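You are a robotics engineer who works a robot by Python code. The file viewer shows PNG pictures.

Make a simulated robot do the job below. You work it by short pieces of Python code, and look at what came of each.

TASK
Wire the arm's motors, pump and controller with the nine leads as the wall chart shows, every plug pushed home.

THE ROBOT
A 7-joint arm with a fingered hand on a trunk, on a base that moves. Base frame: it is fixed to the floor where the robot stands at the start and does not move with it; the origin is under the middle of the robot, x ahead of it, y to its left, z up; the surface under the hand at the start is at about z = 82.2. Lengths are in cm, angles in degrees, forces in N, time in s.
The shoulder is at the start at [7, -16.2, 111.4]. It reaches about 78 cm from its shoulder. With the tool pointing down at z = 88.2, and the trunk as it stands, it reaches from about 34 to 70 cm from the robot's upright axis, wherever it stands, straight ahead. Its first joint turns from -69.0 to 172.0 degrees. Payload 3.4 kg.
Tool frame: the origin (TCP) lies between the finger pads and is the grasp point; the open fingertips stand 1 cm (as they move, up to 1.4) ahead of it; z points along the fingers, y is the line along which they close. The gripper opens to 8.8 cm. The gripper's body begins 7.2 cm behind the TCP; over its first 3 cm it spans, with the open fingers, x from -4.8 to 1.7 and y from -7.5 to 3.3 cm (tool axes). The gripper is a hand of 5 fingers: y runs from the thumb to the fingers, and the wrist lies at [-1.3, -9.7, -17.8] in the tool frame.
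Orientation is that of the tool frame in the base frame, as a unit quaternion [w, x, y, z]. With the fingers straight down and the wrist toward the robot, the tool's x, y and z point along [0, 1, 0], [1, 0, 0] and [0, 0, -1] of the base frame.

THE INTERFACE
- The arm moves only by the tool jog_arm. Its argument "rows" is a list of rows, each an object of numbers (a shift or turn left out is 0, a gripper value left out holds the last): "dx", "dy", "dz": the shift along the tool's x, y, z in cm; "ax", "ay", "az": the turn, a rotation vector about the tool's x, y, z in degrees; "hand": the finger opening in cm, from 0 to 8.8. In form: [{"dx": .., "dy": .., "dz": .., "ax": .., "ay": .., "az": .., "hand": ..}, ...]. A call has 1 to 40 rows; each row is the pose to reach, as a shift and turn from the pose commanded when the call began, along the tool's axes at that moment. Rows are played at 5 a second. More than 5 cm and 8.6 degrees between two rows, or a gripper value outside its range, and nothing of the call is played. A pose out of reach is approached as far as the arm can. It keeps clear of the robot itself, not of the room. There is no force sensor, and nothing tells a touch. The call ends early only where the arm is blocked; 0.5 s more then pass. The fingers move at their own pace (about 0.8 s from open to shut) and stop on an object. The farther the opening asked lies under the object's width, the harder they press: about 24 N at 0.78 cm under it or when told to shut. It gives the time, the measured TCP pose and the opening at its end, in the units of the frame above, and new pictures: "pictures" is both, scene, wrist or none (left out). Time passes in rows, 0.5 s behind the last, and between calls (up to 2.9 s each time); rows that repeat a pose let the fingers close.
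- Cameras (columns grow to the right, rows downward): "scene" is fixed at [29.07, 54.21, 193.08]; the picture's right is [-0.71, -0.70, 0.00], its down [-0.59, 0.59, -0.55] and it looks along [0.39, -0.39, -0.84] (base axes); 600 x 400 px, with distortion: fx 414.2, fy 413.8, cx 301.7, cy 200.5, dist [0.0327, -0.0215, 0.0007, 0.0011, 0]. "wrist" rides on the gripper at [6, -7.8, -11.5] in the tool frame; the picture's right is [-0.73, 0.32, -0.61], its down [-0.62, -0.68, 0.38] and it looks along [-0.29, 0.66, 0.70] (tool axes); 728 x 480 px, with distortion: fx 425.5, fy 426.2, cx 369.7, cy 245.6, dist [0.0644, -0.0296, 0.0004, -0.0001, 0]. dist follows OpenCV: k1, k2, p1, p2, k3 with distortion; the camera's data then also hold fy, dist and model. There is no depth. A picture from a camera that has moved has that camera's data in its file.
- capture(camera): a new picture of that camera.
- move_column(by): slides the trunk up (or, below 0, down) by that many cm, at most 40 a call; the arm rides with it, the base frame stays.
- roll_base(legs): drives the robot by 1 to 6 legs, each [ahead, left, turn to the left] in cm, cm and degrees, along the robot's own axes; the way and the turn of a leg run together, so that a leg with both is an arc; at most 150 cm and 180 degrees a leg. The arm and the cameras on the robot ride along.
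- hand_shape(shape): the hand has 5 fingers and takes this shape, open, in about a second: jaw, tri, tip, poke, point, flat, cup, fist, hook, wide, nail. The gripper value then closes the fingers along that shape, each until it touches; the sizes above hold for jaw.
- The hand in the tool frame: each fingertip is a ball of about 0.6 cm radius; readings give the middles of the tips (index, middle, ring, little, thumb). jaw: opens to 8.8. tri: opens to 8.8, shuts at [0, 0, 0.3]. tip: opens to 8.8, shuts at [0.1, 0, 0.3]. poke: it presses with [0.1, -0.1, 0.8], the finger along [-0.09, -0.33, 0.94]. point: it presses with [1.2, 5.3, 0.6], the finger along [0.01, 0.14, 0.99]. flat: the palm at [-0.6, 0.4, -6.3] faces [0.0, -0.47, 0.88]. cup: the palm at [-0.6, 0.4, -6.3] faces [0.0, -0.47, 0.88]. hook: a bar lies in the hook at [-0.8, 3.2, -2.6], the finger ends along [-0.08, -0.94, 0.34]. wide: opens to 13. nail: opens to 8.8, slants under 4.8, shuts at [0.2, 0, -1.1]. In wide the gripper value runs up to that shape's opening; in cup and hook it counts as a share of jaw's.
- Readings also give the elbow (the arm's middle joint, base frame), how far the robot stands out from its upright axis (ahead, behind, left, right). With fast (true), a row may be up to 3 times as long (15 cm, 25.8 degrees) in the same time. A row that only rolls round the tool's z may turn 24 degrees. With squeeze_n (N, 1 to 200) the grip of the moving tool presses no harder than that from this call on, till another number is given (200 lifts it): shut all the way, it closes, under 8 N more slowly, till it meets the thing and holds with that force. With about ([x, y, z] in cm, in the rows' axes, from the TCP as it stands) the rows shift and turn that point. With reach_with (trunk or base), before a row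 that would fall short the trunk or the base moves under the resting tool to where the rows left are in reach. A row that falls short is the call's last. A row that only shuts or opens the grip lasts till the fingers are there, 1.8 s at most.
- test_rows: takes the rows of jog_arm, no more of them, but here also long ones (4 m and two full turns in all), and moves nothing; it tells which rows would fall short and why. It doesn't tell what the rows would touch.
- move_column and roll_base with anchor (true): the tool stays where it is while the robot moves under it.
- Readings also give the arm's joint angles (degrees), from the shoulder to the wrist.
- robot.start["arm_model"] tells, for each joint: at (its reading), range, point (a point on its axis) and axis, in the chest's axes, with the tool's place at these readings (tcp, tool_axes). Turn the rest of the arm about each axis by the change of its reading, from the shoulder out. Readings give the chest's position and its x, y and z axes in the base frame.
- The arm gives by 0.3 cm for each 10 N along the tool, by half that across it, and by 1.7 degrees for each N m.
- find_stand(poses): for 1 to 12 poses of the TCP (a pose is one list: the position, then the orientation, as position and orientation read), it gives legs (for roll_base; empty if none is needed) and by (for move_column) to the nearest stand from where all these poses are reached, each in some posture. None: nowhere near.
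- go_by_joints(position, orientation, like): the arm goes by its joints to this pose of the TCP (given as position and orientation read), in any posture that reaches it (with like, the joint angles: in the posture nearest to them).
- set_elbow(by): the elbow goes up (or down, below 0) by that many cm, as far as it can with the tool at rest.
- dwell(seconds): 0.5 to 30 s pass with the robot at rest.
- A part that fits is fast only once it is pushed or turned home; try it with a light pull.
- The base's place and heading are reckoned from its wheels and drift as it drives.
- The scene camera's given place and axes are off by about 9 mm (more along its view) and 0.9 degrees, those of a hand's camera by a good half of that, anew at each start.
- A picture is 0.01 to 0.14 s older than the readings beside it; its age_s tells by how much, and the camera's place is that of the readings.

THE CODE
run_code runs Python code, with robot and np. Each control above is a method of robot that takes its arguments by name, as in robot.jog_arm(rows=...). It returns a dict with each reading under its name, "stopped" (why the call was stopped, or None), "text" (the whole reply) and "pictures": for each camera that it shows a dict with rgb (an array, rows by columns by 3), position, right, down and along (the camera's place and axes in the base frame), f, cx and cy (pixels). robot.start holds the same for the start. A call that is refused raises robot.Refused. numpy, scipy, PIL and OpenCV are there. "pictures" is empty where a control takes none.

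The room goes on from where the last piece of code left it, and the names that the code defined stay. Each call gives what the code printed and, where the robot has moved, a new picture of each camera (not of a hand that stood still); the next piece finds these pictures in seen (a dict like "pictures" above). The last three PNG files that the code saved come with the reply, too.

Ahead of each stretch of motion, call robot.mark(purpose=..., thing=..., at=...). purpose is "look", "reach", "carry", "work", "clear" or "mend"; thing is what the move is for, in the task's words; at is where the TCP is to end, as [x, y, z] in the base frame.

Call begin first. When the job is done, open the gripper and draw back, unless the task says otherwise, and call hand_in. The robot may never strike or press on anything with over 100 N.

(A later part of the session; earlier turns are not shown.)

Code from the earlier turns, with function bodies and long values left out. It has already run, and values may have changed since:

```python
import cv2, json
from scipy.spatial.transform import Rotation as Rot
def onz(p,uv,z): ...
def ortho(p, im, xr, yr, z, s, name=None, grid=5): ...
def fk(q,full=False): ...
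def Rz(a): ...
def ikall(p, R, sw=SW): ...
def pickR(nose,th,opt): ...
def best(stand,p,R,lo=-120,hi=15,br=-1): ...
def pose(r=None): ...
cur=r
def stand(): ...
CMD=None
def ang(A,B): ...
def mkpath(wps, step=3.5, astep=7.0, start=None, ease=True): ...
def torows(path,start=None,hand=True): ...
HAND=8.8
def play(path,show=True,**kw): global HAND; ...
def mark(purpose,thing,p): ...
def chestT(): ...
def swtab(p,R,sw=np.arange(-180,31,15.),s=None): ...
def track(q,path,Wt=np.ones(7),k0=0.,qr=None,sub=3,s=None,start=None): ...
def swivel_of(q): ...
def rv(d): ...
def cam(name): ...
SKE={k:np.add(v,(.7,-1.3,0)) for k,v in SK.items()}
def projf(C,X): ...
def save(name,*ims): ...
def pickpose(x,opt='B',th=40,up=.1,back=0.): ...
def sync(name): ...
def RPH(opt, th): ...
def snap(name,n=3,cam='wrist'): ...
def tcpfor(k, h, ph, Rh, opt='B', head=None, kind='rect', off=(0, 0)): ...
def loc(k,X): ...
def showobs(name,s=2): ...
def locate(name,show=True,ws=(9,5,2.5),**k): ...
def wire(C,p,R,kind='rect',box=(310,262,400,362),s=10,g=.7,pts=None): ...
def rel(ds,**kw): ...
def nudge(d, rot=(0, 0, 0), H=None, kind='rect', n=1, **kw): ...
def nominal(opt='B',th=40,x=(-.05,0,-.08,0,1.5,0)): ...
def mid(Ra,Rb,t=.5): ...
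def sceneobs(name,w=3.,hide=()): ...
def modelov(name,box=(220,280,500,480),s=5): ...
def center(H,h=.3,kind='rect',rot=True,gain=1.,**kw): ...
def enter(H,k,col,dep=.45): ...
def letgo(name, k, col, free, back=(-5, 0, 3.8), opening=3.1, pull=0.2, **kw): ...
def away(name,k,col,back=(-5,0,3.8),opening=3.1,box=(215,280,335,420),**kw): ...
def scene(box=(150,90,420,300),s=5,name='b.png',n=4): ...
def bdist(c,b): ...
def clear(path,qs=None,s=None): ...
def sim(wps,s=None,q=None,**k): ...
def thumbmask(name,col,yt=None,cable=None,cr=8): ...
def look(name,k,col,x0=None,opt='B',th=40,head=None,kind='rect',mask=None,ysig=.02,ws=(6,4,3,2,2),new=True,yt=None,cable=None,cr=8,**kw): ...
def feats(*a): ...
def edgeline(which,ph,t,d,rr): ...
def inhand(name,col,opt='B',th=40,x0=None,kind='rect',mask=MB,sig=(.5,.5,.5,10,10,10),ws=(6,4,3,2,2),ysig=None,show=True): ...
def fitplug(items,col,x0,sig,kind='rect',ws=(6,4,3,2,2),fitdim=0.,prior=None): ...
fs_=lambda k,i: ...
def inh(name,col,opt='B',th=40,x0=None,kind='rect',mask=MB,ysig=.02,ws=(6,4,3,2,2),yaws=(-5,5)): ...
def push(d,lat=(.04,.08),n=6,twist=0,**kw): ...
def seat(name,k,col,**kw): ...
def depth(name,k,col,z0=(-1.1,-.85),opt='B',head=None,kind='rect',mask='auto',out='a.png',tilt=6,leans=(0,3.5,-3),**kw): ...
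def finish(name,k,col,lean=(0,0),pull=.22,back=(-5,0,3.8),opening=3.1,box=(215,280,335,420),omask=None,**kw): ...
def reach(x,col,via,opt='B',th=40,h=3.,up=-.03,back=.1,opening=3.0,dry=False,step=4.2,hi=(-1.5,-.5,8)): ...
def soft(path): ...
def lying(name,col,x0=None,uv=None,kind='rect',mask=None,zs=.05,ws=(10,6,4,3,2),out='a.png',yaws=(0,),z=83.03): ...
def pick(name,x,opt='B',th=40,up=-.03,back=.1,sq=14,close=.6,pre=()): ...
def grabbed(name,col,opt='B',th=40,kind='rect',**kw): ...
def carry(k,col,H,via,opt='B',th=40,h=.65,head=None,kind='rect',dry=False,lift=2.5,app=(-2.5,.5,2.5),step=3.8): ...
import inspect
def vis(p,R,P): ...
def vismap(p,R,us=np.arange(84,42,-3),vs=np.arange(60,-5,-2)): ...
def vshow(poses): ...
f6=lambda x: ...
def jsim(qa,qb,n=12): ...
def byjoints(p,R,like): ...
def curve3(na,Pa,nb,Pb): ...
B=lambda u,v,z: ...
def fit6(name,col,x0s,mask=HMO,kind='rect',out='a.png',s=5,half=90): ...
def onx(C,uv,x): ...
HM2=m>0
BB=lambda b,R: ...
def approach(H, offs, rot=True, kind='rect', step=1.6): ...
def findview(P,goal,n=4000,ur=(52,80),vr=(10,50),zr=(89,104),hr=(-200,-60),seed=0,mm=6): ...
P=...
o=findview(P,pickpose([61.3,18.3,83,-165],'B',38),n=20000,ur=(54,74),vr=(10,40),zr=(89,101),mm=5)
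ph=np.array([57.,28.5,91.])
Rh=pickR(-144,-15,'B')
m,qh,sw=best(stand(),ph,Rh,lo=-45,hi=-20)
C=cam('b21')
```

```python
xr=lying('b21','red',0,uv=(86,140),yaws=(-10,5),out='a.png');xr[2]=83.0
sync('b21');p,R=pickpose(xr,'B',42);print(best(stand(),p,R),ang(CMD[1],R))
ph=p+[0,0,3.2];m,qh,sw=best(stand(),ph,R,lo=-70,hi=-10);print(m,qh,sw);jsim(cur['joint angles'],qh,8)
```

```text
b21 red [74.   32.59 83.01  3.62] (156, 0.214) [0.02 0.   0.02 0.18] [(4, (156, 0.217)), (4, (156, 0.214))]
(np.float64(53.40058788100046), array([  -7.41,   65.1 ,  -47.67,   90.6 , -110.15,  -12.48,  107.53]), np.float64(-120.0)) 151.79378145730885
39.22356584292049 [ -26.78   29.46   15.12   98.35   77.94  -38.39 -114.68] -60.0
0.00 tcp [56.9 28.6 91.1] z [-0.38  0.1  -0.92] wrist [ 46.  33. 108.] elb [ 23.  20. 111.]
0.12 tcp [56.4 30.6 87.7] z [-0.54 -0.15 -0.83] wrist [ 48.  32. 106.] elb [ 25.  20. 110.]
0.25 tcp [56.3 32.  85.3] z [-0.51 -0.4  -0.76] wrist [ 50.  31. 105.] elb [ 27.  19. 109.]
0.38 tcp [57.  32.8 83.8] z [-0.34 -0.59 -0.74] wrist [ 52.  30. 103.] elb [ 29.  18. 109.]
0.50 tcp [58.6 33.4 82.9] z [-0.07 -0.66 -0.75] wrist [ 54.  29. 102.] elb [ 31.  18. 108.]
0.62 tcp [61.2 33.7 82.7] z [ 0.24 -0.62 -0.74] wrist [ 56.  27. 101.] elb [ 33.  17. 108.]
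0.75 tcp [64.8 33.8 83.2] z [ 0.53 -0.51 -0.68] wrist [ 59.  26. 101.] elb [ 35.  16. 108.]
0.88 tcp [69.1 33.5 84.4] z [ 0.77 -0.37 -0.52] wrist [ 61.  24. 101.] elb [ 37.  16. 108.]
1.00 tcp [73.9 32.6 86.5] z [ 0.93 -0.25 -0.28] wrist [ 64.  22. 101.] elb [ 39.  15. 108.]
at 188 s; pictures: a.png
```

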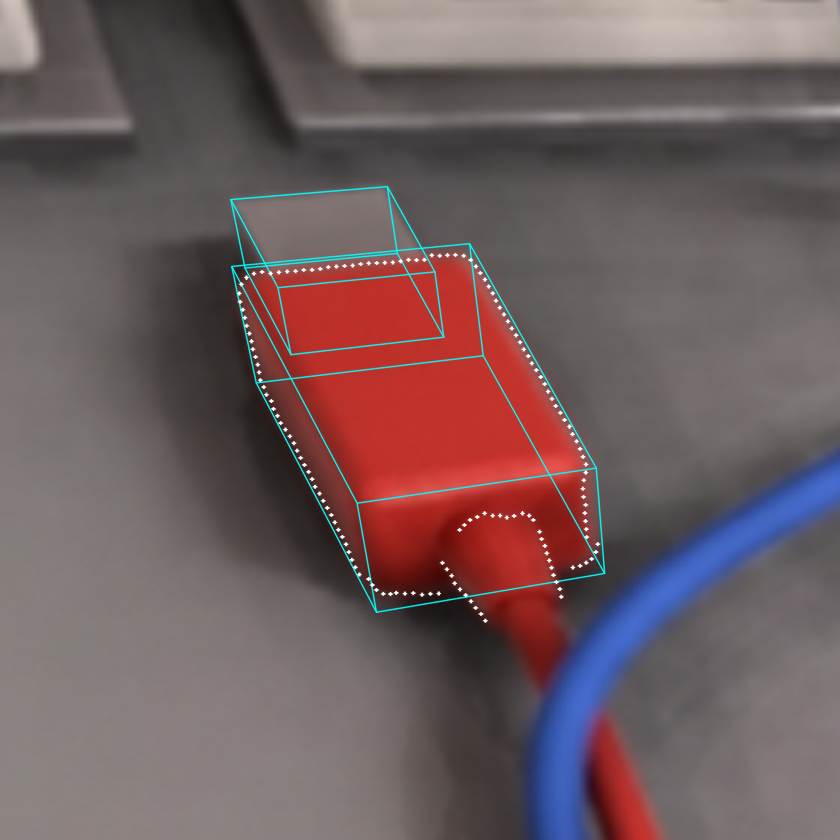

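```python
R1=CMD[1];p,R=pickpose(xr,'B',42,-.03,.1)
for via in([((62,26,91),pickR(-105,0,'B')),((68,28,91),pickR(-50,22,'B'))],[((63,28,91),mid(R1,R,.35)),((69,30,90.5),mid(R1,R,.7))]):
    wp=via+[(p+[-.5,0,4.5],R),(p+[0,0,3],R)];o=sim(wp+[(p,R)],step=4,astep=7.5)
    for a in o[::3]: print(a[0].round(),round(swivel_of(a[0])))
    print(robot.test_rows(rows=torows(mkpath(wp+[(p,R)],4,7.5),hand=False))['text'].split('\n')[0])
    print([round(float(best(stand(),a,b,lo=-70,hi=0)[0])) for a,b,_ in mkpath(wp,4,7.5)[::2]])
```

```text
sim: 25 rows worst 0.0 0.0 min margin 5.0 max step 16.0 end [ 34.  62. -76.  70. -58.  51.  60.] -111
clear: {'table': (1.5, 'thb2', 24)}
[-49. -17.  38. 112. -57.  25. 109.] -85
[-56.   9.  27. 110. -42.  18. 102.] -96
[-61.  34.  20. 107. -28.  17.  95.] -108
[-61.  55.  15. 102. -19.  22.  84.] -118
[-53.  76.   1.  98. -14.  26.  75.] -128
[-14.  81. -33.  93. -35.  34.  83.] -123
[ 11.  76. -51.  90. -53.  44.  82.] -113
[ 27.  71. -65.  85. -61.  50.  74.] -109
[ 34.  62. -76.  70. -58.  51.  60.] -111
every row is in reach
[6, 7, 9, 10, 12, 14, 16, 19, 23, 27, 33, 38]
sim: 24 rows worst 0.0 0.0 min margin 2.7 max step 12.0 end [ 34.  62. -75.  70. -59.  51.  60.] -111
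clear: {'table': (1.5, 'thb2', 23)}
[-46. -20.  41. 111. -58.  30. 106.] -81
[-51.  -2.  32. 108. -44.  28.  91.] -86
[-53.  17.  25. 104. -32.  29.  78.] -93
[-53.  39.  17.  99. -25.  32.  67.] -102
[-47.  60.   5.  95. -20.  34.  58.] -113
[-23.  75. -23.  91. -25.  36.  56.] -120
[  9.  75. -50.  88. -48.  43.  67.] -113
[ 30.  69. -67.  82. -62.  51.  69.] -108
every row is in reach
[7, 8, 10, 13, 15, 19, 22, 26, 29, 32, 36, 38]
at 188 s; pictures: scene, wrist
```

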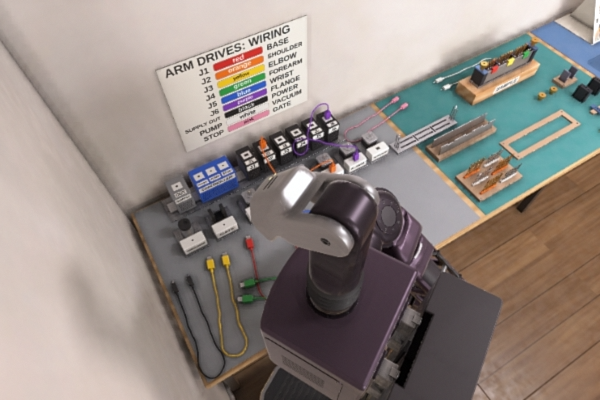

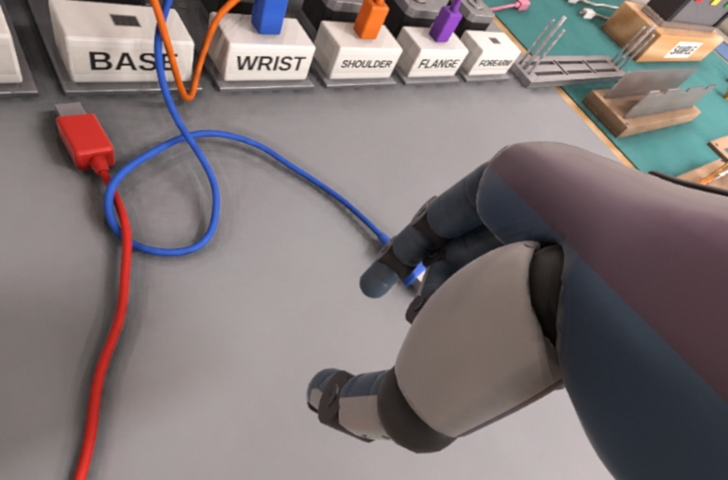

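```python
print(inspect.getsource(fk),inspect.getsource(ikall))
def gl(f,seen=None):
    seen=set() if seen is None else seen;out=set()
    def names(c): 
        s=set(c.co_names)
        for k in c.co_consts:
            if hasattr(k,'co_names'): s|=names(k)
        return s
    for n in names(f.__code__):
        if n in globals() and n not in seen:
            seen.add(n);v=globals()[n]
            if inspect.isfunction(v) and v.__globals__ is globals(): out|=gl(v,seen)
            elif not inspect.ismodule(v) and not callable(v): out.add(n)
    return out
print(sorted(set().union(*[gl(f) for f in(look,sim,best,carry,reach,pick,finish,lying,grabbed,enter,center,byjoints,vis,findview,jsim,approach,fit6,swtab,modelov,scene)])))
```

```text
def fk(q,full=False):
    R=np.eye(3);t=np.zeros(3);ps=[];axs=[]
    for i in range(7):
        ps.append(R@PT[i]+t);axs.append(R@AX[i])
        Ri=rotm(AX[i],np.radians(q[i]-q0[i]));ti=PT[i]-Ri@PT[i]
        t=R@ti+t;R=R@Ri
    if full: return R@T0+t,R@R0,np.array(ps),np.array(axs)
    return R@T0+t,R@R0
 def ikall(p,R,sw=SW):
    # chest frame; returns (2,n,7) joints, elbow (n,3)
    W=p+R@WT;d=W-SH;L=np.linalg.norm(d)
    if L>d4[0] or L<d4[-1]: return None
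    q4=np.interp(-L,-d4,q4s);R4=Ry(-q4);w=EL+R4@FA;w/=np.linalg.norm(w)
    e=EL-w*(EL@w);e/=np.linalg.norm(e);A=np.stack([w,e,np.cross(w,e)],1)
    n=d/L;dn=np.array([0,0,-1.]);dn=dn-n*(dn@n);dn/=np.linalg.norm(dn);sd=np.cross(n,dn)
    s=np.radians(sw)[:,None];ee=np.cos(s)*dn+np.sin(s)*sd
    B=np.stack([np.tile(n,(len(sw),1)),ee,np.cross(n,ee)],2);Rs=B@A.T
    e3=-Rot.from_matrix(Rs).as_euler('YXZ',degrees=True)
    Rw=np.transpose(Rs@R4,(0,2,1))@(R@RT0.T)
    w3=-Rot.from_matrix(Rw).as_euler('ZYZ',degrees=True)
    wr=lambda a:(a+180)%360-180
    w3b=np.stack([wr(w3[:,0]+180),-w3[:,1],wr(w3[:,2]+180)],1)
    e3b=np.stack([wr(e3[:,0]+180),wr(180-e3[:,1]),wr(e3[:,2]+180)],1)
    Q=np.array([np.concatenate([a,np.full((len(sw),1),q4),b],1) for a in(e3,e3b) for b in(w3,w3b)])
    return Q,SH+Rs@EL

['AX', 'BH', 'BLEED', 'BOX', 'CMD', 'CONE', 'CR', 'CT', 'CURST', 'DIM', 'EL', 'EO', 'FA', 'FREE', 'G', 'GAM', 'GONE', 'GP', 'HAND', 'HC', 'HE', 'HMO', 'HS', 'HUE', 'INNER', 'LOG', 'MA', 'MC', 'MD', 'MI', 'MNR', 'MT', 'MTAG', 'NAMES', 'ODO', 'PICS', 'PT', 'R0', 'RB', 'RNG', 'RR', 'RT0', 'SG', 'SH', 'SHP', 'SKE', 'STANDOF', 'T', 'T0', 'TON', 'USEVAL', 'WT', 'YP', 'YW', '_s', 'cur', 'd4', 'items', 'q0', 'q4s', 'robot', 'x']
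at 188 s; pictures: none, as the robot has not moved
```

```python
U,_,Vt=np.linalg.svd(np.array(robot.start['arm_model']['tool_axes']).T);R0=U@Vt;R0SAVE=R0.copy()
c,A=chestT();pp,RRt=fk(np.array(cur['joint angles']));print(c+A@pp-pose()[0],ang(A@RRt,pose()[1]))
for via in([((62,26,91),pickR(-105,0,'B')),((68,28,91),pickR(-50,22,'B'))],[((63,28,91),mid(R1,R,.35)),((69,30,90.5),mid(R1,R,.7))]):
    wp=via+[(p+[-.5,0,4.5],R),(p+[0,0,3],R)];o=sim(wp+[(p,R)],step=4,astep=7.5)
    for a in o[::3]: print(a[0].round(),round(swivel_of(a[0])))
jsim(cur['joint angles'],qh,4)
```

```text
[0.11 0.12 0.12] 0.12355549388036305
sim: 25 rows worst 0.0 0.0 min margin 6.1 max step 7.0 end [-22.  54. -20.  90. -38.   7.  24.] -101
clear: {'table': (1.5, 'thb2', 24)}
[-49.  12.   6. 138. -25. -74.  92.] -50
[-50.  25.   7. 136. -16. -72.  85.] -72
[-50.  39.   7. 134.  -7. -68.  77.] -85
[-50.  49.   3. 131.  -8. -60.  67.] -95
[-47.  60.  -3. 128. -10. -52.  57.] -105
[-43.  68. -10. 124. -16. -41.  50.] -114
[-37.  69. -17. 117. -27. -26.  44.] -116
[-31.  66. -19. 108. -37.  -9.  37.] -112
[-22.  54. -20.  90. -38.   7.  24.] -101
sim: 24 rows worst 0.0 0.0 min margin 6.6 max step 21.0 end [  -5.   66.  -52.   90. -107.  -14.  106.] -122
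clear: {'table': (1.5, 'thb2', 23)}
[-49.  10.   5. 137. -29. -72.  93.] -46
[-50.  19.   1. 135. -33. -66.  91.] -64
[-51.  29.  -2. 131. -38. -59.  88.] -84
[-51.  41.  -4. 127. -44. -50.  85.] -102
[-49.  53.  -8. 121. -51. -41.  82.] -113
[-44.  63. -14. 116. -58. -32.  79.] -120
[-34.  69. -24. 111. -65. -22.  76.] -122
[-23.  69. -29. 103. -81.  -9.  80.] -117
0.00 tcp [56.9 28.6 91.1] z [ 0.21  0.15 -0.96] wrist [ 46.  33. 108.] elb [ 23.  20. 111.]
0.25 tcp [56.3 32.  85.3] z [-0.19  0.05 -0.98] wrist [ 50.  31. 105.] elb [ 27.  19. 109.]
0.50 tcp [58.6 33.4 82.9] z [-0.14 -0.12 -0.98] wrist [ 54.  29. 102.] elb [ 31.  18. 108.]
0.75 tcp [64.8 33.8 83.2] z [ 0.22 -0.08 -0.97] wrist [ 59.  26. 101.] elb [ 35.  16. 108.]
1.00 tcp [73.9 32.6 86.5] z [ 0.67  0.04 -0.74] wrist [ 64.  22. 101.] elb [ 39.  15. 108.]
at 188 s; pictures: none, as the robot has not moved
```

```python
via=[((62,26,91),pickR(-105,0,'B')),((68,28,91),pickR(-50,22,'B'))];wp=via+[(p+[-.5,0,4.5],R,3.0),(p+[0,0,3],R,3.0)]
mark('reach','red lead plug',p);play(soft(mkpath(wp,4,7.5)));snap('r1');x=lying('r1','red',xr,mask=HM2)
```

```text
t 193.6 p [73.74 32.53 86.02] w 3.08 q [-24.4, 60.8, -21.3, 98.1, -29.6, 1.4, 20.2] stop None
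  err [ 0.02 -0.04 -0.15] [-0.19  0.34 -0.18]
r1 red [73.96 32.44 82.87  3.96] (129, 0.492) [0.02 0.02 0.01 0.24] [(4, (129, 0.492))]
at 194 s; pictures: scene, wrist, a.png
```

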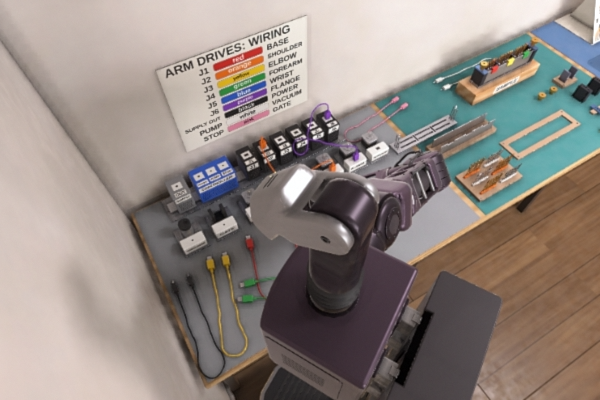

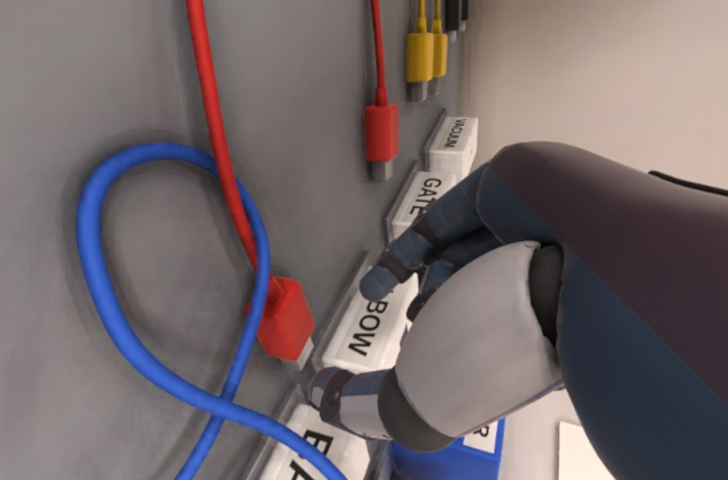

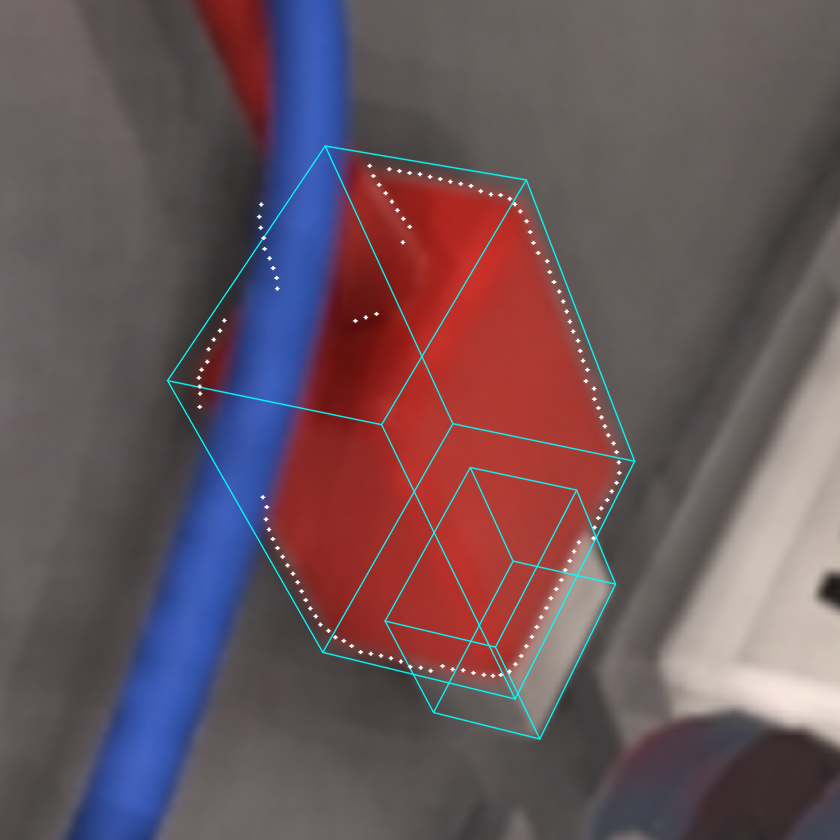

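```python
TH=42;x[2]=max(x[2],82.92);pick('r1',x,th=TH);H=grabbed('r1g','red',th=TH)
def turn(Ra,Rb,f,sgn=-1):
    # the way round with y passing the wall side
    w=Rot.from_matrix(Rb@Ra.T).as_rotvec();a=np.linalg.norm(w)
    if np.sign(w[2])!=sgn: w=w/a*(a-2*np.pi)
    return Rot.from_rotvec(w*f).as_matrix()@Ra
p,R=CMD;ps,Rs=tcpfor('BASE',.65,H[1],RPH('B',TH)@rv([0,H[0][4],0]));print(ps,ang(R,Rs),[turn(R,Rs,f)[:,1].round(2) for f in(.25,.5,.75)])
wp=[(p+[0,0,2.5],R),((74,32,89),turn(R,Rs,.3)),((74.5,30.5,90.5),turn(R,Rs,.65)),(ps+[-4.5,.3,1.4],Rs)]
o=sim(wp+[(ps,Rs)],step=3.5,astep=7.5);print(robot.test_rows(rows=torows(mkpath(wp+[(ps,Rs)],3.5,7.5),hand=False))['text'].split('\n')[0])
for a in o[::4]: print(a[0].round(),round(swivel_of(a[0])))
```

```text
t 194.9 p [73.65 32.45 83.25] w 3.08 q [-22.0, 54.6, -20.9, 90.8, -32.0, 6.5, 16.9] stop None
  err [-0.03  0.03  0.16] [ 0.08 -0.35  0.03]
t 196.3 p [73.66 32.41 83.23] w 1.09 q [-22.1, 54.5, -20.8, 90.7, -32.0, 6.6, 16.9] stop None
  tips [0.04, 0.99, 0.37] [-0.07, -1.59, 0.26]
r1g inhand [ 0.36 -0.02 -0.19  1.59  2.05  0.08] (89, 0.194) starts [(0.1, 88, 0.205), (0.1, 89, 0.194), (0.3, 88, 0.188)]
[80.16 28.58 89.36] 176.5136477627455 [array([0.46, 0.73, 0.5 ]), array([0.7 , 0.02, 0.72]), array([ 0.5, -0.7,  0.5])]
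sim: 30 rows worst 0.06 0.15 min margin 0.1 max step 44.0 end [  2. -13.  32.  98. 124.  53. -63.] 18
clear: {}
would fall short: row 28, 29, 30 (row 28: joint 3 at its end (1 is at the shoulder); short by 0.1 cm and 144.0 degrees; another posture of the arm reaches the last pose; with reach_with the robot looks for a place from which the rows are in reach)
[-24.  60. -21.  96. -27.   4.  17.] -106
[-34.  46.  -2.  99. -15.   6.   9.] -91
[-34.  28.   9.  99.  -4.   8.   5.] -71
[-30.   8.  19. 101.   6.   8.   2.] -43
[-21. -14.  33. 103.  15.   3.   0.] -2
[-13. -22.  37. 105. 107.  16. -79.] 21
[ -9. -21.  33. 108. 118.  38. -73.] 24
[ -2. -17.  33. 105. 125.  53. -66.] 21
at 197 s; pictures: scene, wrist, b.png
```

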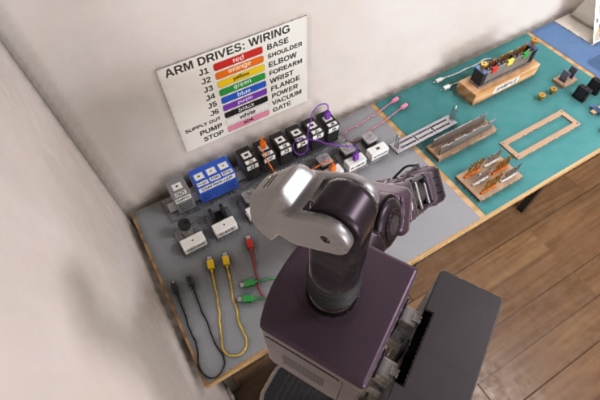

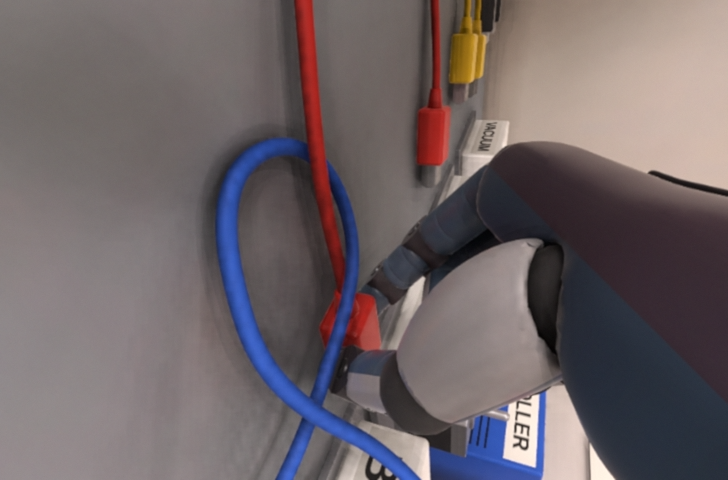

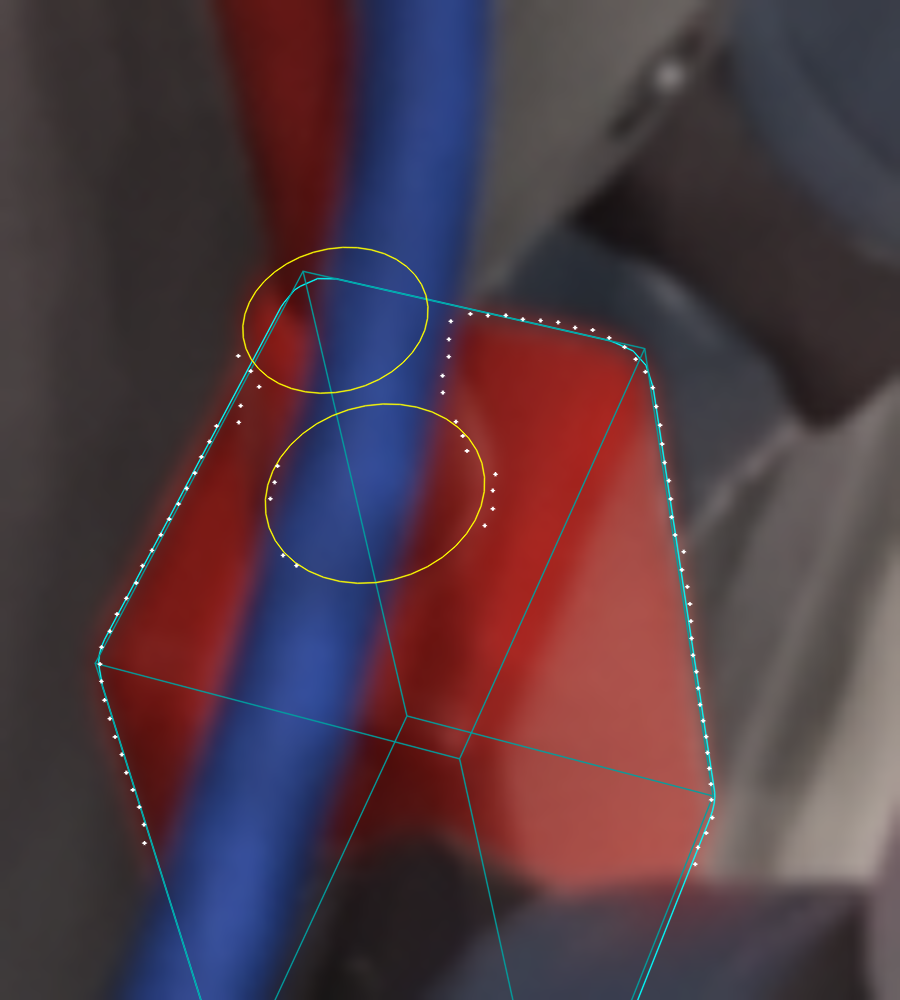

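```python
def tst(wp,step=3.5,astep=7.5,n=4):
    o=sim(wp,step=step,astep=astep);path=mkpath(wp,step,astep);print(robot.test_rows(rows=torows(path[:40],hand=False))['text'].split('\n')[0])
    print('  best margins',[round(float(best(stand(),a,b,lo=-100,hi=5)[0])) for a,b,_ in path[::2]])
    if n:
        for a in o[::n]: print('  ',a[0].round(),round(swivel_of(a[0])))
for thm,hm in((20,0),(28,-20),(10,-30)):
    # fingers point along heading hm, tilted thm from the vertical, y toward the wall
    def Rmid(yaw,thm,hm):
        z=np.array([np.sin(np.radians(thm))*np.cos(np.radians(hm)),np.sin(np.radians(thm))*np.sin(np.radians(hm)),-np.cos(np.radians(thm))]);y=Rz(yaw)[:,0];y=y-z*(y@z);y/=np.linalg.norm(y);return np.stack([np.cross(y,z),y,z],1)
    wp=[(p+[0,0,2],R),((73.5,31,87.5),Rmid(45,thm+8,hm)),((73.5,30,88.5),Rmid(0,thm,hm)),((74,29,89.5),Rmid(-45,thm+8,hm)),(ps+[-4.5,0,1.2],Rs)]
    print(thm,hm);tst(wp+[(ps,Rs)])
```

```text
20 0
sim: 31 rows worst 0.0 0.0 min margin 0.0 max step 10.0 end [  3. -15.  36.  98. -57. -50. 114.] 23
clear: {}
would fall short: row 29, 30, 31 (row 29: joint 3, 6 at its end (1 is at the shoulder); short by 0.1 cm and 22.0 degrees; another posture of the arm reaches the last pose; with reach_with the robot looks for a place from which the rows are in reach)
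  best margins [40, 39, 39, 39, 38, 37, 34, 31, 31, 31, 26, 22, 20, 18, 13, 18]
   [-24.  59. -20.  95. -27.   4.  17.] -105
   [-31.  53.  -9. 100. -12.  -2.  17.] -98
   [-35.  43.   1. 104.  -1. -10.  20.] -85
   [-32.  22.  13. 110.  -2. -26.  24.] -56
   [-24.  -0.  24. 113. -14. -36.  34.] -19
   [-11. -20.  37. 113. -33. -36.  50.] 17
   [ -6. -23.  38. 111. -48. -41.  83.] 26
   [ -2. -23.  38. 108. -55. -48. 108.] 29
28 -20
sim: 31 rows worst 0.0 0.0 min margin 0.0 max step 17.0 end [ -1.  -9.  27.  98. -54. -58. 121.] 11
clear: {}
would fall short: row 29, 30, 31 (row 29: joint 3, 6 at its end (1 is at the shoulder); short by 0.1 cm and 22.0 degrees; another posture of the arm reaches the last pose; with reach_with the robot looks for a place from which the rows are in reach)
  best margins [40, 40, 39, 37, 35, 34, 33, 33, 34, 28, 22, 19, 19, 16, 13, 18]
   [-24.  59. -20.  96. -27.   3.  17.] -105
   [-32.  49.  -8. 104. -18. -10.  14.] -92
   [-34.  33.   3. 109. -17. -22.  18.] -70
   [-30.  12.  14. 111. -21. -27.  26.] -40
   [-19. -13.  30. 110. -36. -23.  37.] 4
   [-10. -23.  35. 105. -73. -30.  83.] 27
   [ -9. -20.  31. 107. -64. -45. 101.] 23
   [ -7. -16.  29. 108. -54. -56. 115.] 18
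10 -30
sim: 33 rows worst 0.0 0.0 min margin 0.0 max step 7.0 end [ -7.  17.  -0.  98. -39. -80. 143.] -27
clear: {}
would fall short: row 31, 32, 33 (row 31: joint 3, 6 at its end (1 is at the shoulder); short by 0.2 cm and 21.0 degrees; another posture of the arm reaches the last pose; with reach_with the robot looks for a place from which the rows are in reach)
  best margins [40, 40, 40, 38, 35, 33, 31, 29, 26, 23, 18, 16, 16, 15, 14, 13, 18]
   [-24.  59. -21.  96. -27.   3.  17.] -105
   [-27.  60. -18. 104. -11. -12.  21.] -103
   [-27.  59. -14. 109.   1. -27.  31.] -97
   [-29.  47.  -5. 113.  -3. -44.  45.] -79
   [-25.  32.  -0. 116. -14. -62.  62.] -56
   [-18.  21.  -2. 113. -33. -80.  82.] -35
   [-17.  15.   1. 111. -39. -81. 105.] -26
   [-16.  13.   2. 110. -42. -81. 128.] -22
   [ -7.  17.  -0.  98. -39. -80. 143.] -27
at 197 s; pictures: scene, wrist
```

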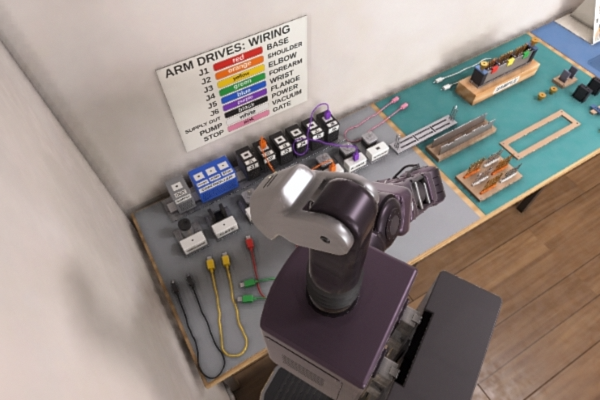

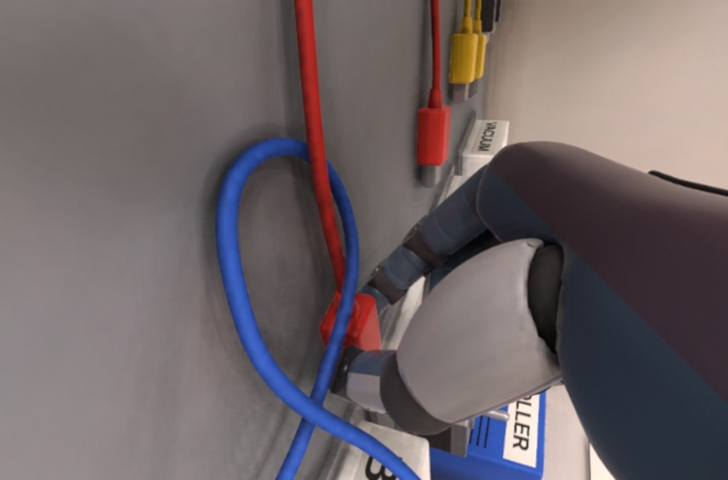

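```python
def jpath(qa,qb,n=12):
    c,A=chestT();o=[]
    for t in np.linspace(0,1,n+1):
        q=np.array(qa)*(1-t)+np.array(qb)*t;pp,RRt=fk(q);o.append((c+A@pp,A@RRt,q))
    return o
def jshow(qa,qb,n=8):
    o=jpath(qa,qb,n)
    for a,b,q in o: print(a.round(1),'z',b[:,2].round(2),'y',b[:,1].round(2))
    o=jpath(qa,qb,24);clear([(a,b,0) for a,b,q in o],[(q,) for a,b,q in o])
qa=track(cur['joint angles'],[(p+[-.5,0,3.5],R,0)])[0][0];pe=ps+[-5,0,1.5]
for sw in(-30,-15,0):
    m,qb,_=best(stand(),pe,Rs,lo=sw,hi=sw);print(sw,m,qb.round());jshow(qa,qb)
```

```text
-30 -5.9840638113807785 [-15.  19.  -4. 109. -39. -87. 145.]
[73.2 32.4 86.6] z [ 0.67  0.05 -0.74] y [-0.07  1.    0.  ]
[74.9 32.8 86.6] z [ 0.6  -0.06 -0.8 ] y [0.28 0.95 0.14]
[76.4 33.  87. ] z [ 0.52 -0.09 -0.85] y [0.59 0.76 0.28]
[77.5 32.9 87.5] z [ 0.46 -0.07 -0.89] y [0.81 0.45 0.38]
[78.2 32.6 88.2] z [ 0.43  0.   -0.9 ] y [0.9  0.06 0.43]
[78.5 32.  89. ] z [ 0.46  0.07 -0.88] y [ 0.84 -0.35  0.41]
[78.2 31.  89.7] z [ 0.54  0.11 -0.84] y [ 0.65 -0.69  0.32]
[77.2 29.9 90.3] z [ 0.63  0.09 -0.77] y [ 0.34 -0.92  0.17]
[75.2 28.7 90.8] z [ 0.72 -0.01 -0.69] y [-0.01 -1.   -0.  ]
clear: {}
-15 2.8020826616575363 [-15.   7.   6. 109. -45. -78. 136.]
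[73.2 32.4 86.6] z [ 0.67  0.05 -0.74] y [-0.07  1.    0.  ]
[75.2 33.4 87. ] z [ 0.62 -0.04 -0.78] y [0.26 0.95 0.16]
[76.9 33.9 87.7] z [ 0.56 -0.07 -0.83] y [0.56 0.77 0.31]
[78.3 34.  88.5] z [ 0.51 -0.04 -0.86] y [0.77 0.46 0.43]
[79.2 33.6 89.4] z [ 0.49  0.01 -0.87] y [0.87 0.07 0.49]
[79.4 32.7 90.2] z [ 0.51  0.08 -0.85] y [ 0.82 -0.33  0.46]
[79.  31.5 90.7] z [ 0.58  0.11 -0.81] y [ 0.63 -0.68  0.36]
[77.6 30.  90.9] z [ 0.65  0.09 -0.75] y [ 0.34 -0.92  0.19]
[75.2 28.7 90.8] z [ 0.72 -0.01 -0.69] y [-0.01 -1.   -0.  ]
clear: {}
0 12.46919702828599 [-13.  -4.  16. 109. -50. -69. 126.]
[73.2 32.4 86.6] z [ 0.67  0.05 -0.74] y [-0.07  1.    0.  ]
[75.6 34.1 87.5] z [ 0.64 -0.02 -0.77] y [0.25 0.95 0.18]
[77.8 35.  88.7] z [ 0.6  -0.04 -0.8 ] y [0.53 0.77 0.36]
[79.4 35.1 90. ] z [ 0.56 -0.02 -0.83] y [0.74 0.46 0.49]
[80.5 34.5 91.1] z [ 0.55  0.03 -0.83] y [0.83 0.08 0.55]
[80.7 33.2 91.8] z [ 0.57  0.08 -0.82] y [ 0.79 -0.33  0.52]
[80.  31.7 92.1] z [ 0.62  0.1  -0.78] y [ 0.61 -0.68  0.4 ]
[78.2 30.  91.7] z [ 0.68  0.08 -0.73] y [ 0.33 -0.92  0.21]
[75.2 28.7 90.8] z [ 0.72 -0.01 -0.69] y [-0.01 -1.   -0.  ]
clear: {}
at 197 s; pictures: none, as the robot has not moved
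```

```python
mark('carry','red lead plug to BASE',ps);play([(p+[0,0,1],R,HAND),(p+[-.3,0,2.4],R,HAND),(p+[-.7,-.2,3.8],R,HAND)])
pe=ps+[-5.5,0,1.3];m,qb,_=best(stand(),pe,Rs,lo=-5,hi=-5);print(m,qb);jshow(cur['joint angles'],qb,4)
r=byjoints(pe,Rs,qb);H=look('r2','BASE','red',H[0],th=TH,g=1.)
```

```text
t 197.7 p [72.88 32.28 87.01] w 1.08 q [-28.8, 61.2, -17.4, 101.0, -29.4, 1.0, 19.1] stop None
  err [-0.1   0.06  0.12] [ 0.07 -0.25  0.03]
9.387844540308464 [-14.55  -0.2   12.17 109.52 -48.89 -71.61 130.09]
[72.8 32.5 87. ] z [ 0.67  0.04 -0.74] y [-0.07  1.   -0.  ]
[76.9 34.3 88.5] z [ 0.58 -0.06 -0.81] y [0.54 0.77 0.34]
[79.4 33.8 90.4] z [ 0.53  0.02 -0.85] y [0.85 0.07 0.53]
[79.  31.4 91.4] z [ 0.6   0.1  -0.79] y [ 0.62 -0.68  0.38]
[74.7 28.7 90.6] z [ 0.72 -0.01 -0.69] y [-0.01 -1.   -0.  ]
clear: {}
t 201.3 p [74.63 28.48 90.66] w 1.06 q [-15.2, 0.9, 11.1, 109.8, -48.6, -72.7, 131.2] stop None
  err [-0.04 -0.11  0.  ] 0.2346008803112495
  r2 336 med 0.16 [ 0.05  0.04  0.03  0.02  0.01 -0.  ] +- [0.01 0.01 0.03]
r2 inhand [ 0.47 -0.04 -0.19 -2.44 -2.27  4.2 ] (126, 0.413) starts [(3.7, 127, 0.427), (4.2, 126, 0.413), (4.6, 125, 0.413)]
  tip-socket [-5.64 -0.23  1.86] tilt [-4.08  4.28  2.66]
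  yt 353 tcp-cmd [ 0.04 -0.08 -0.01] fingers [-5.57 -1.01  4.96] [-5.73  1.37  4.86] chest [0.0001, -0.0014]
at 201 s; pictures: scene, wrist, a.png
```

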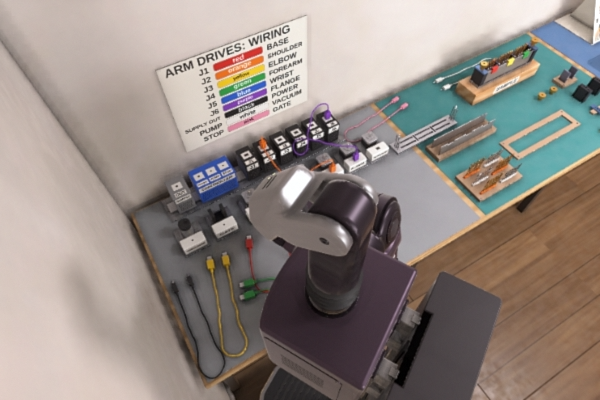

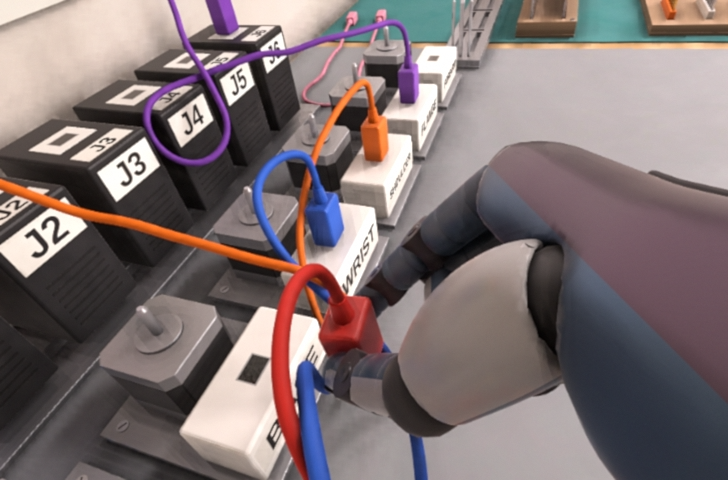

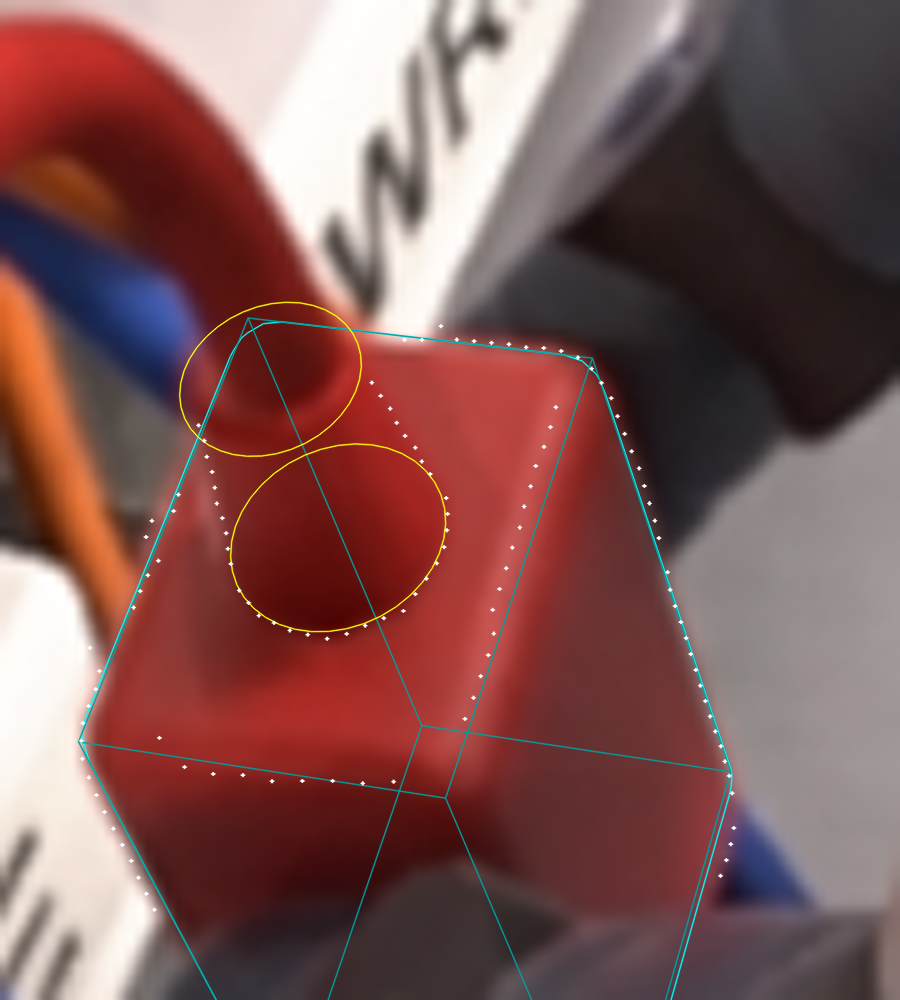

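```python
approach(H,[(-2.6,0,1.3),(-.5,0,.85),(0,0,.55)]);H=look('r3','BASE','red',H[0],th=TH,g=1.)
```

```text
t 202.8 p [80.11 28.61 89.31] w 1.06 q [-6.3, 3.2, 13.2, 97.8, -47.3, -67.9, 138.1] stop None
  err [ 0.04  0.01 -0.02] [0.27 0.01 0.22]
  r3 341 med 0.16 [ 0.08  0.02 -0.02 -0.01 -0.02  0.09] +- [0.02 0.01 0.02]
r3 inhand [ 0.5  -0.03 -0.16 -4.   -4.49  4.53] (130, 0.331) starts [(4.6, 129, 0.324), (4.5, 130, 0.331), (4.8, 129, 0.325)]
  tip-socket [-0.05  0.12  0.49] tilt [-0.06  2.22  1.77]
  yt 353 tcp-cmd [ 0.12  0.05 -0.03] fingers [-0.12 -0.87  3.55] [-0.21  1.59  3.45] chest [0.0002, -0.0013]
at 203 s; pictures: scene, wrist, a.png
```

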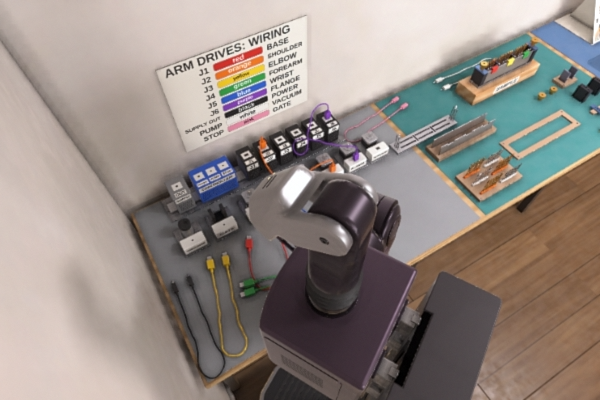

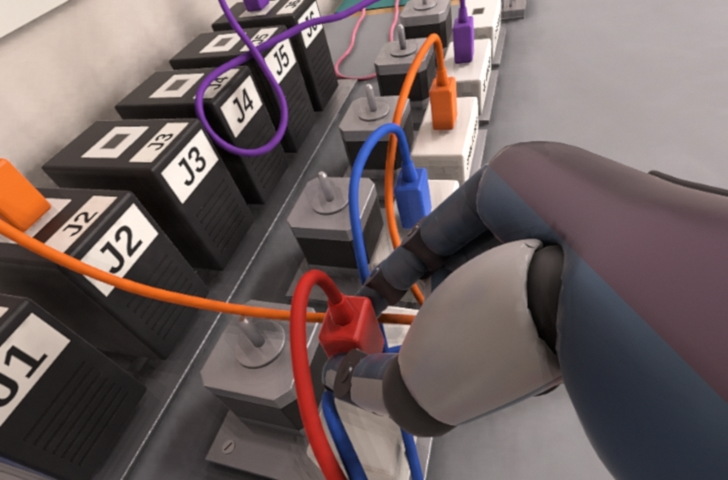

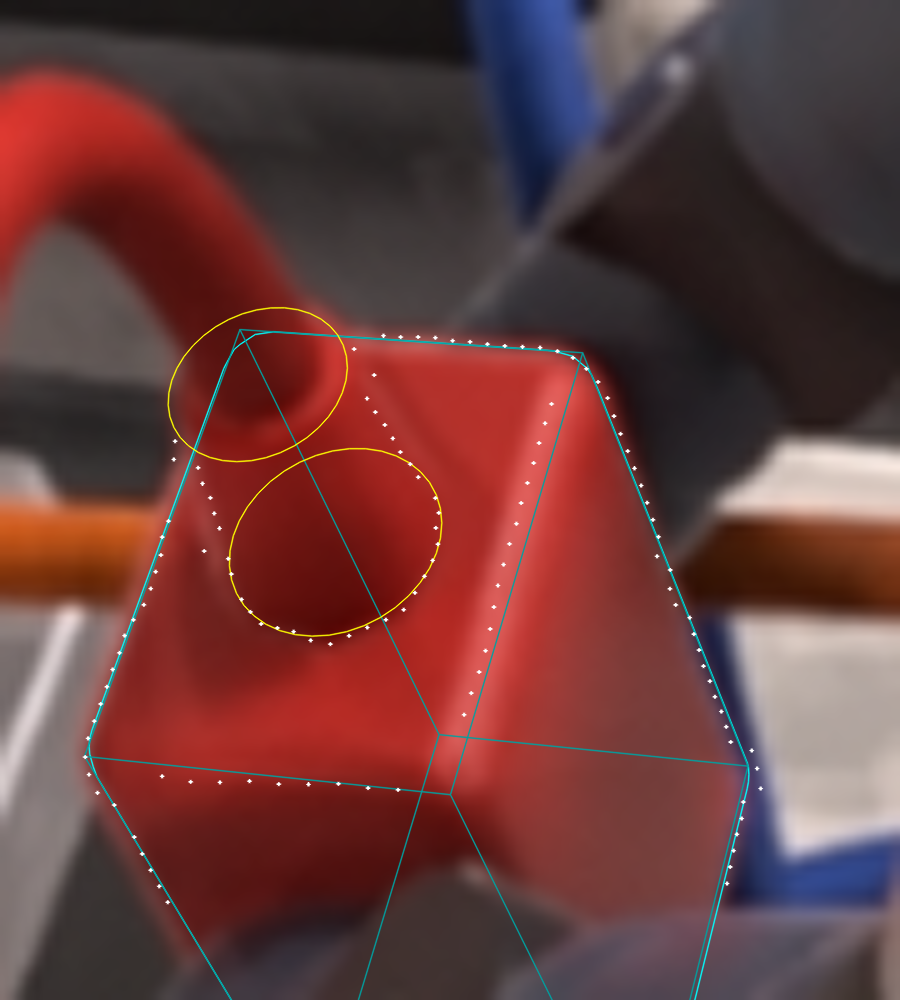

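```python
def sockov(name,k,box=(280,290,450,480),s=5,out='a.png',extra=()):
    C=cam(name);o=cv2.resize(((C['rgb'][box[1]:box[3],box[0]:box[2]]/255.)**.7*255).astype(np.uint8),None,fx=s,fy=s,interpolation=cv2.INTER_CUBIC)
    Tt=lambda X:(((projf(C,np.array(X,float))-box[:2]+.5)*s-.5)).round().astype(np.int32)
    for a,b,c in((.46,.66,(255,255,0)),(.7,.9,(0,255,255)),(1.65,3.1,(0,255,0))): cv2.polylines(o,[Tt(SKE[k]+np.array([[a,b,0],[-a,b,0],[-a,-b,0],[a,-b,0]]))],True,c,1)
    for X in extra: cv2.polylines(o,[Tt(X)],False,(255,0,255),1)
    save(out,o)
sockov('r3','BASE');sockov('r2','BASE',box=(230,270,450,480),s=4,out='b.png')
for n,uvs in(('r3',((328,398),(340,440),(357,475),(390,349),(399,349),(383,335),(407,440))),('r2',((305,368),(320,383),(310,430),(318,475),(387,348),(417,450)))):
    C=cam(n)
    for uv in uvs: print(n,uv,[(onz(C,uv,z)-SKE['BASE']).round(1).tolist() for z in(83,85.9,87,88,89)])
```

```text
r3 (328, 398) [[2.6, 0.3, -2.7], [1.4, 1.4, 0.2], [0.9, 1.8, 1.3], [0.5, 2.1, 2.3], [0.1, 2.5, 3.3]]
r3 (340, 440) [[1.5, 2.0, -2.7], [0.4, 2.7, 0.2], [0.1, 3.0, 1.3], [-0.3, 3.3, 2.3], [-0.7, 3.6, 3.3]]
r3 (357, 475) [[0.4, 3.1, -2.7], [-0.5, 3.7, 0.2], [-0.8, 3.9, 1.3], [-1.1, 4.1, 2.3], [-1.4, 4.4, 3.3]]
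r3 (390, 349) [[0.3, -2.6, -2.7], [-0.5, -1.1, 0.2], [-0.9, -0.5, 1.3], [-1.2, 0.0, 2.3], [-1.4, 0.5, 3.3]]
r3 (399, 349) [[-0.1, -2.6, -2.7], [-0.9, -1.1, 0.2], [-1.2, -0.5, 1.3], [-1.5, -0.0, 2.3], [-1.7, 0.5, 3.3]]
r3 (383, 335) [[0.8, -3.3, -2.7], [-0.1, -1.6, 0.2], [-0.4, -1.0, 1.3], [-0.8, -0.5, 2.3], [-1.1, 0.1, 3.3]]
r3 (407, 440) [[-1.4, 1.4, -2.7], [-1.9, 2.3, 0.2], [-2.2, 2.6, 1.3], [-2.4, 2.9, 2.3], [-2.6, 3.2, 3.3]]
r2 (305, 368) [[-1.1, -1.9, -2.7], [-2.4, -0.5, 0.2], [-2.9, 0.0, 1.3], [-3.4, 0.5, 2.3], [-3.8, 1.0, 3.3]]
r2 (320, 383) [[-2.2, -1.3, -2.7], [-3.4, 0.0, 0.2], [-3.8, 0.5, 1.3], [-4.2, 1.0, 2.3], [-4.6, 1.4, 3.3]]
r2 (310, 430) [[-2.7, 1.0, -2.7], [-3.8, 1.9, 0.2], [-4.2, 2.3, 1.3], [-4.6, 2.7, 2.3], [-4.9, 3.0, 3.3]]
r2 (318, 475) [[-3.8, 2.6, -2.7], [-4.8, 3.4, 0.2], [-5.1, 3.6, 1.3], [-5.4, 3.9, 2.3], [-5.7, 4.1, 3.3]]
r2 (387, 348) [[-5.0, -4.1, -2.7], [-5.7, -2.4, 0.2], [-6.0, -1.7, 1.3], [-6.2, -1.1, 2.3], [-6.5, -0.5, 3.3]]
r2 (417, 450) [[-7.7, 0.5, -2.7], [-8.0, 1.5, 0.2], [-8.2, 1.9, 1.3], [-8.3, 2.3, 2.3], [-8.4, 2.6, 3.3]]
at 203 s; pictures: a.png, b.png
```

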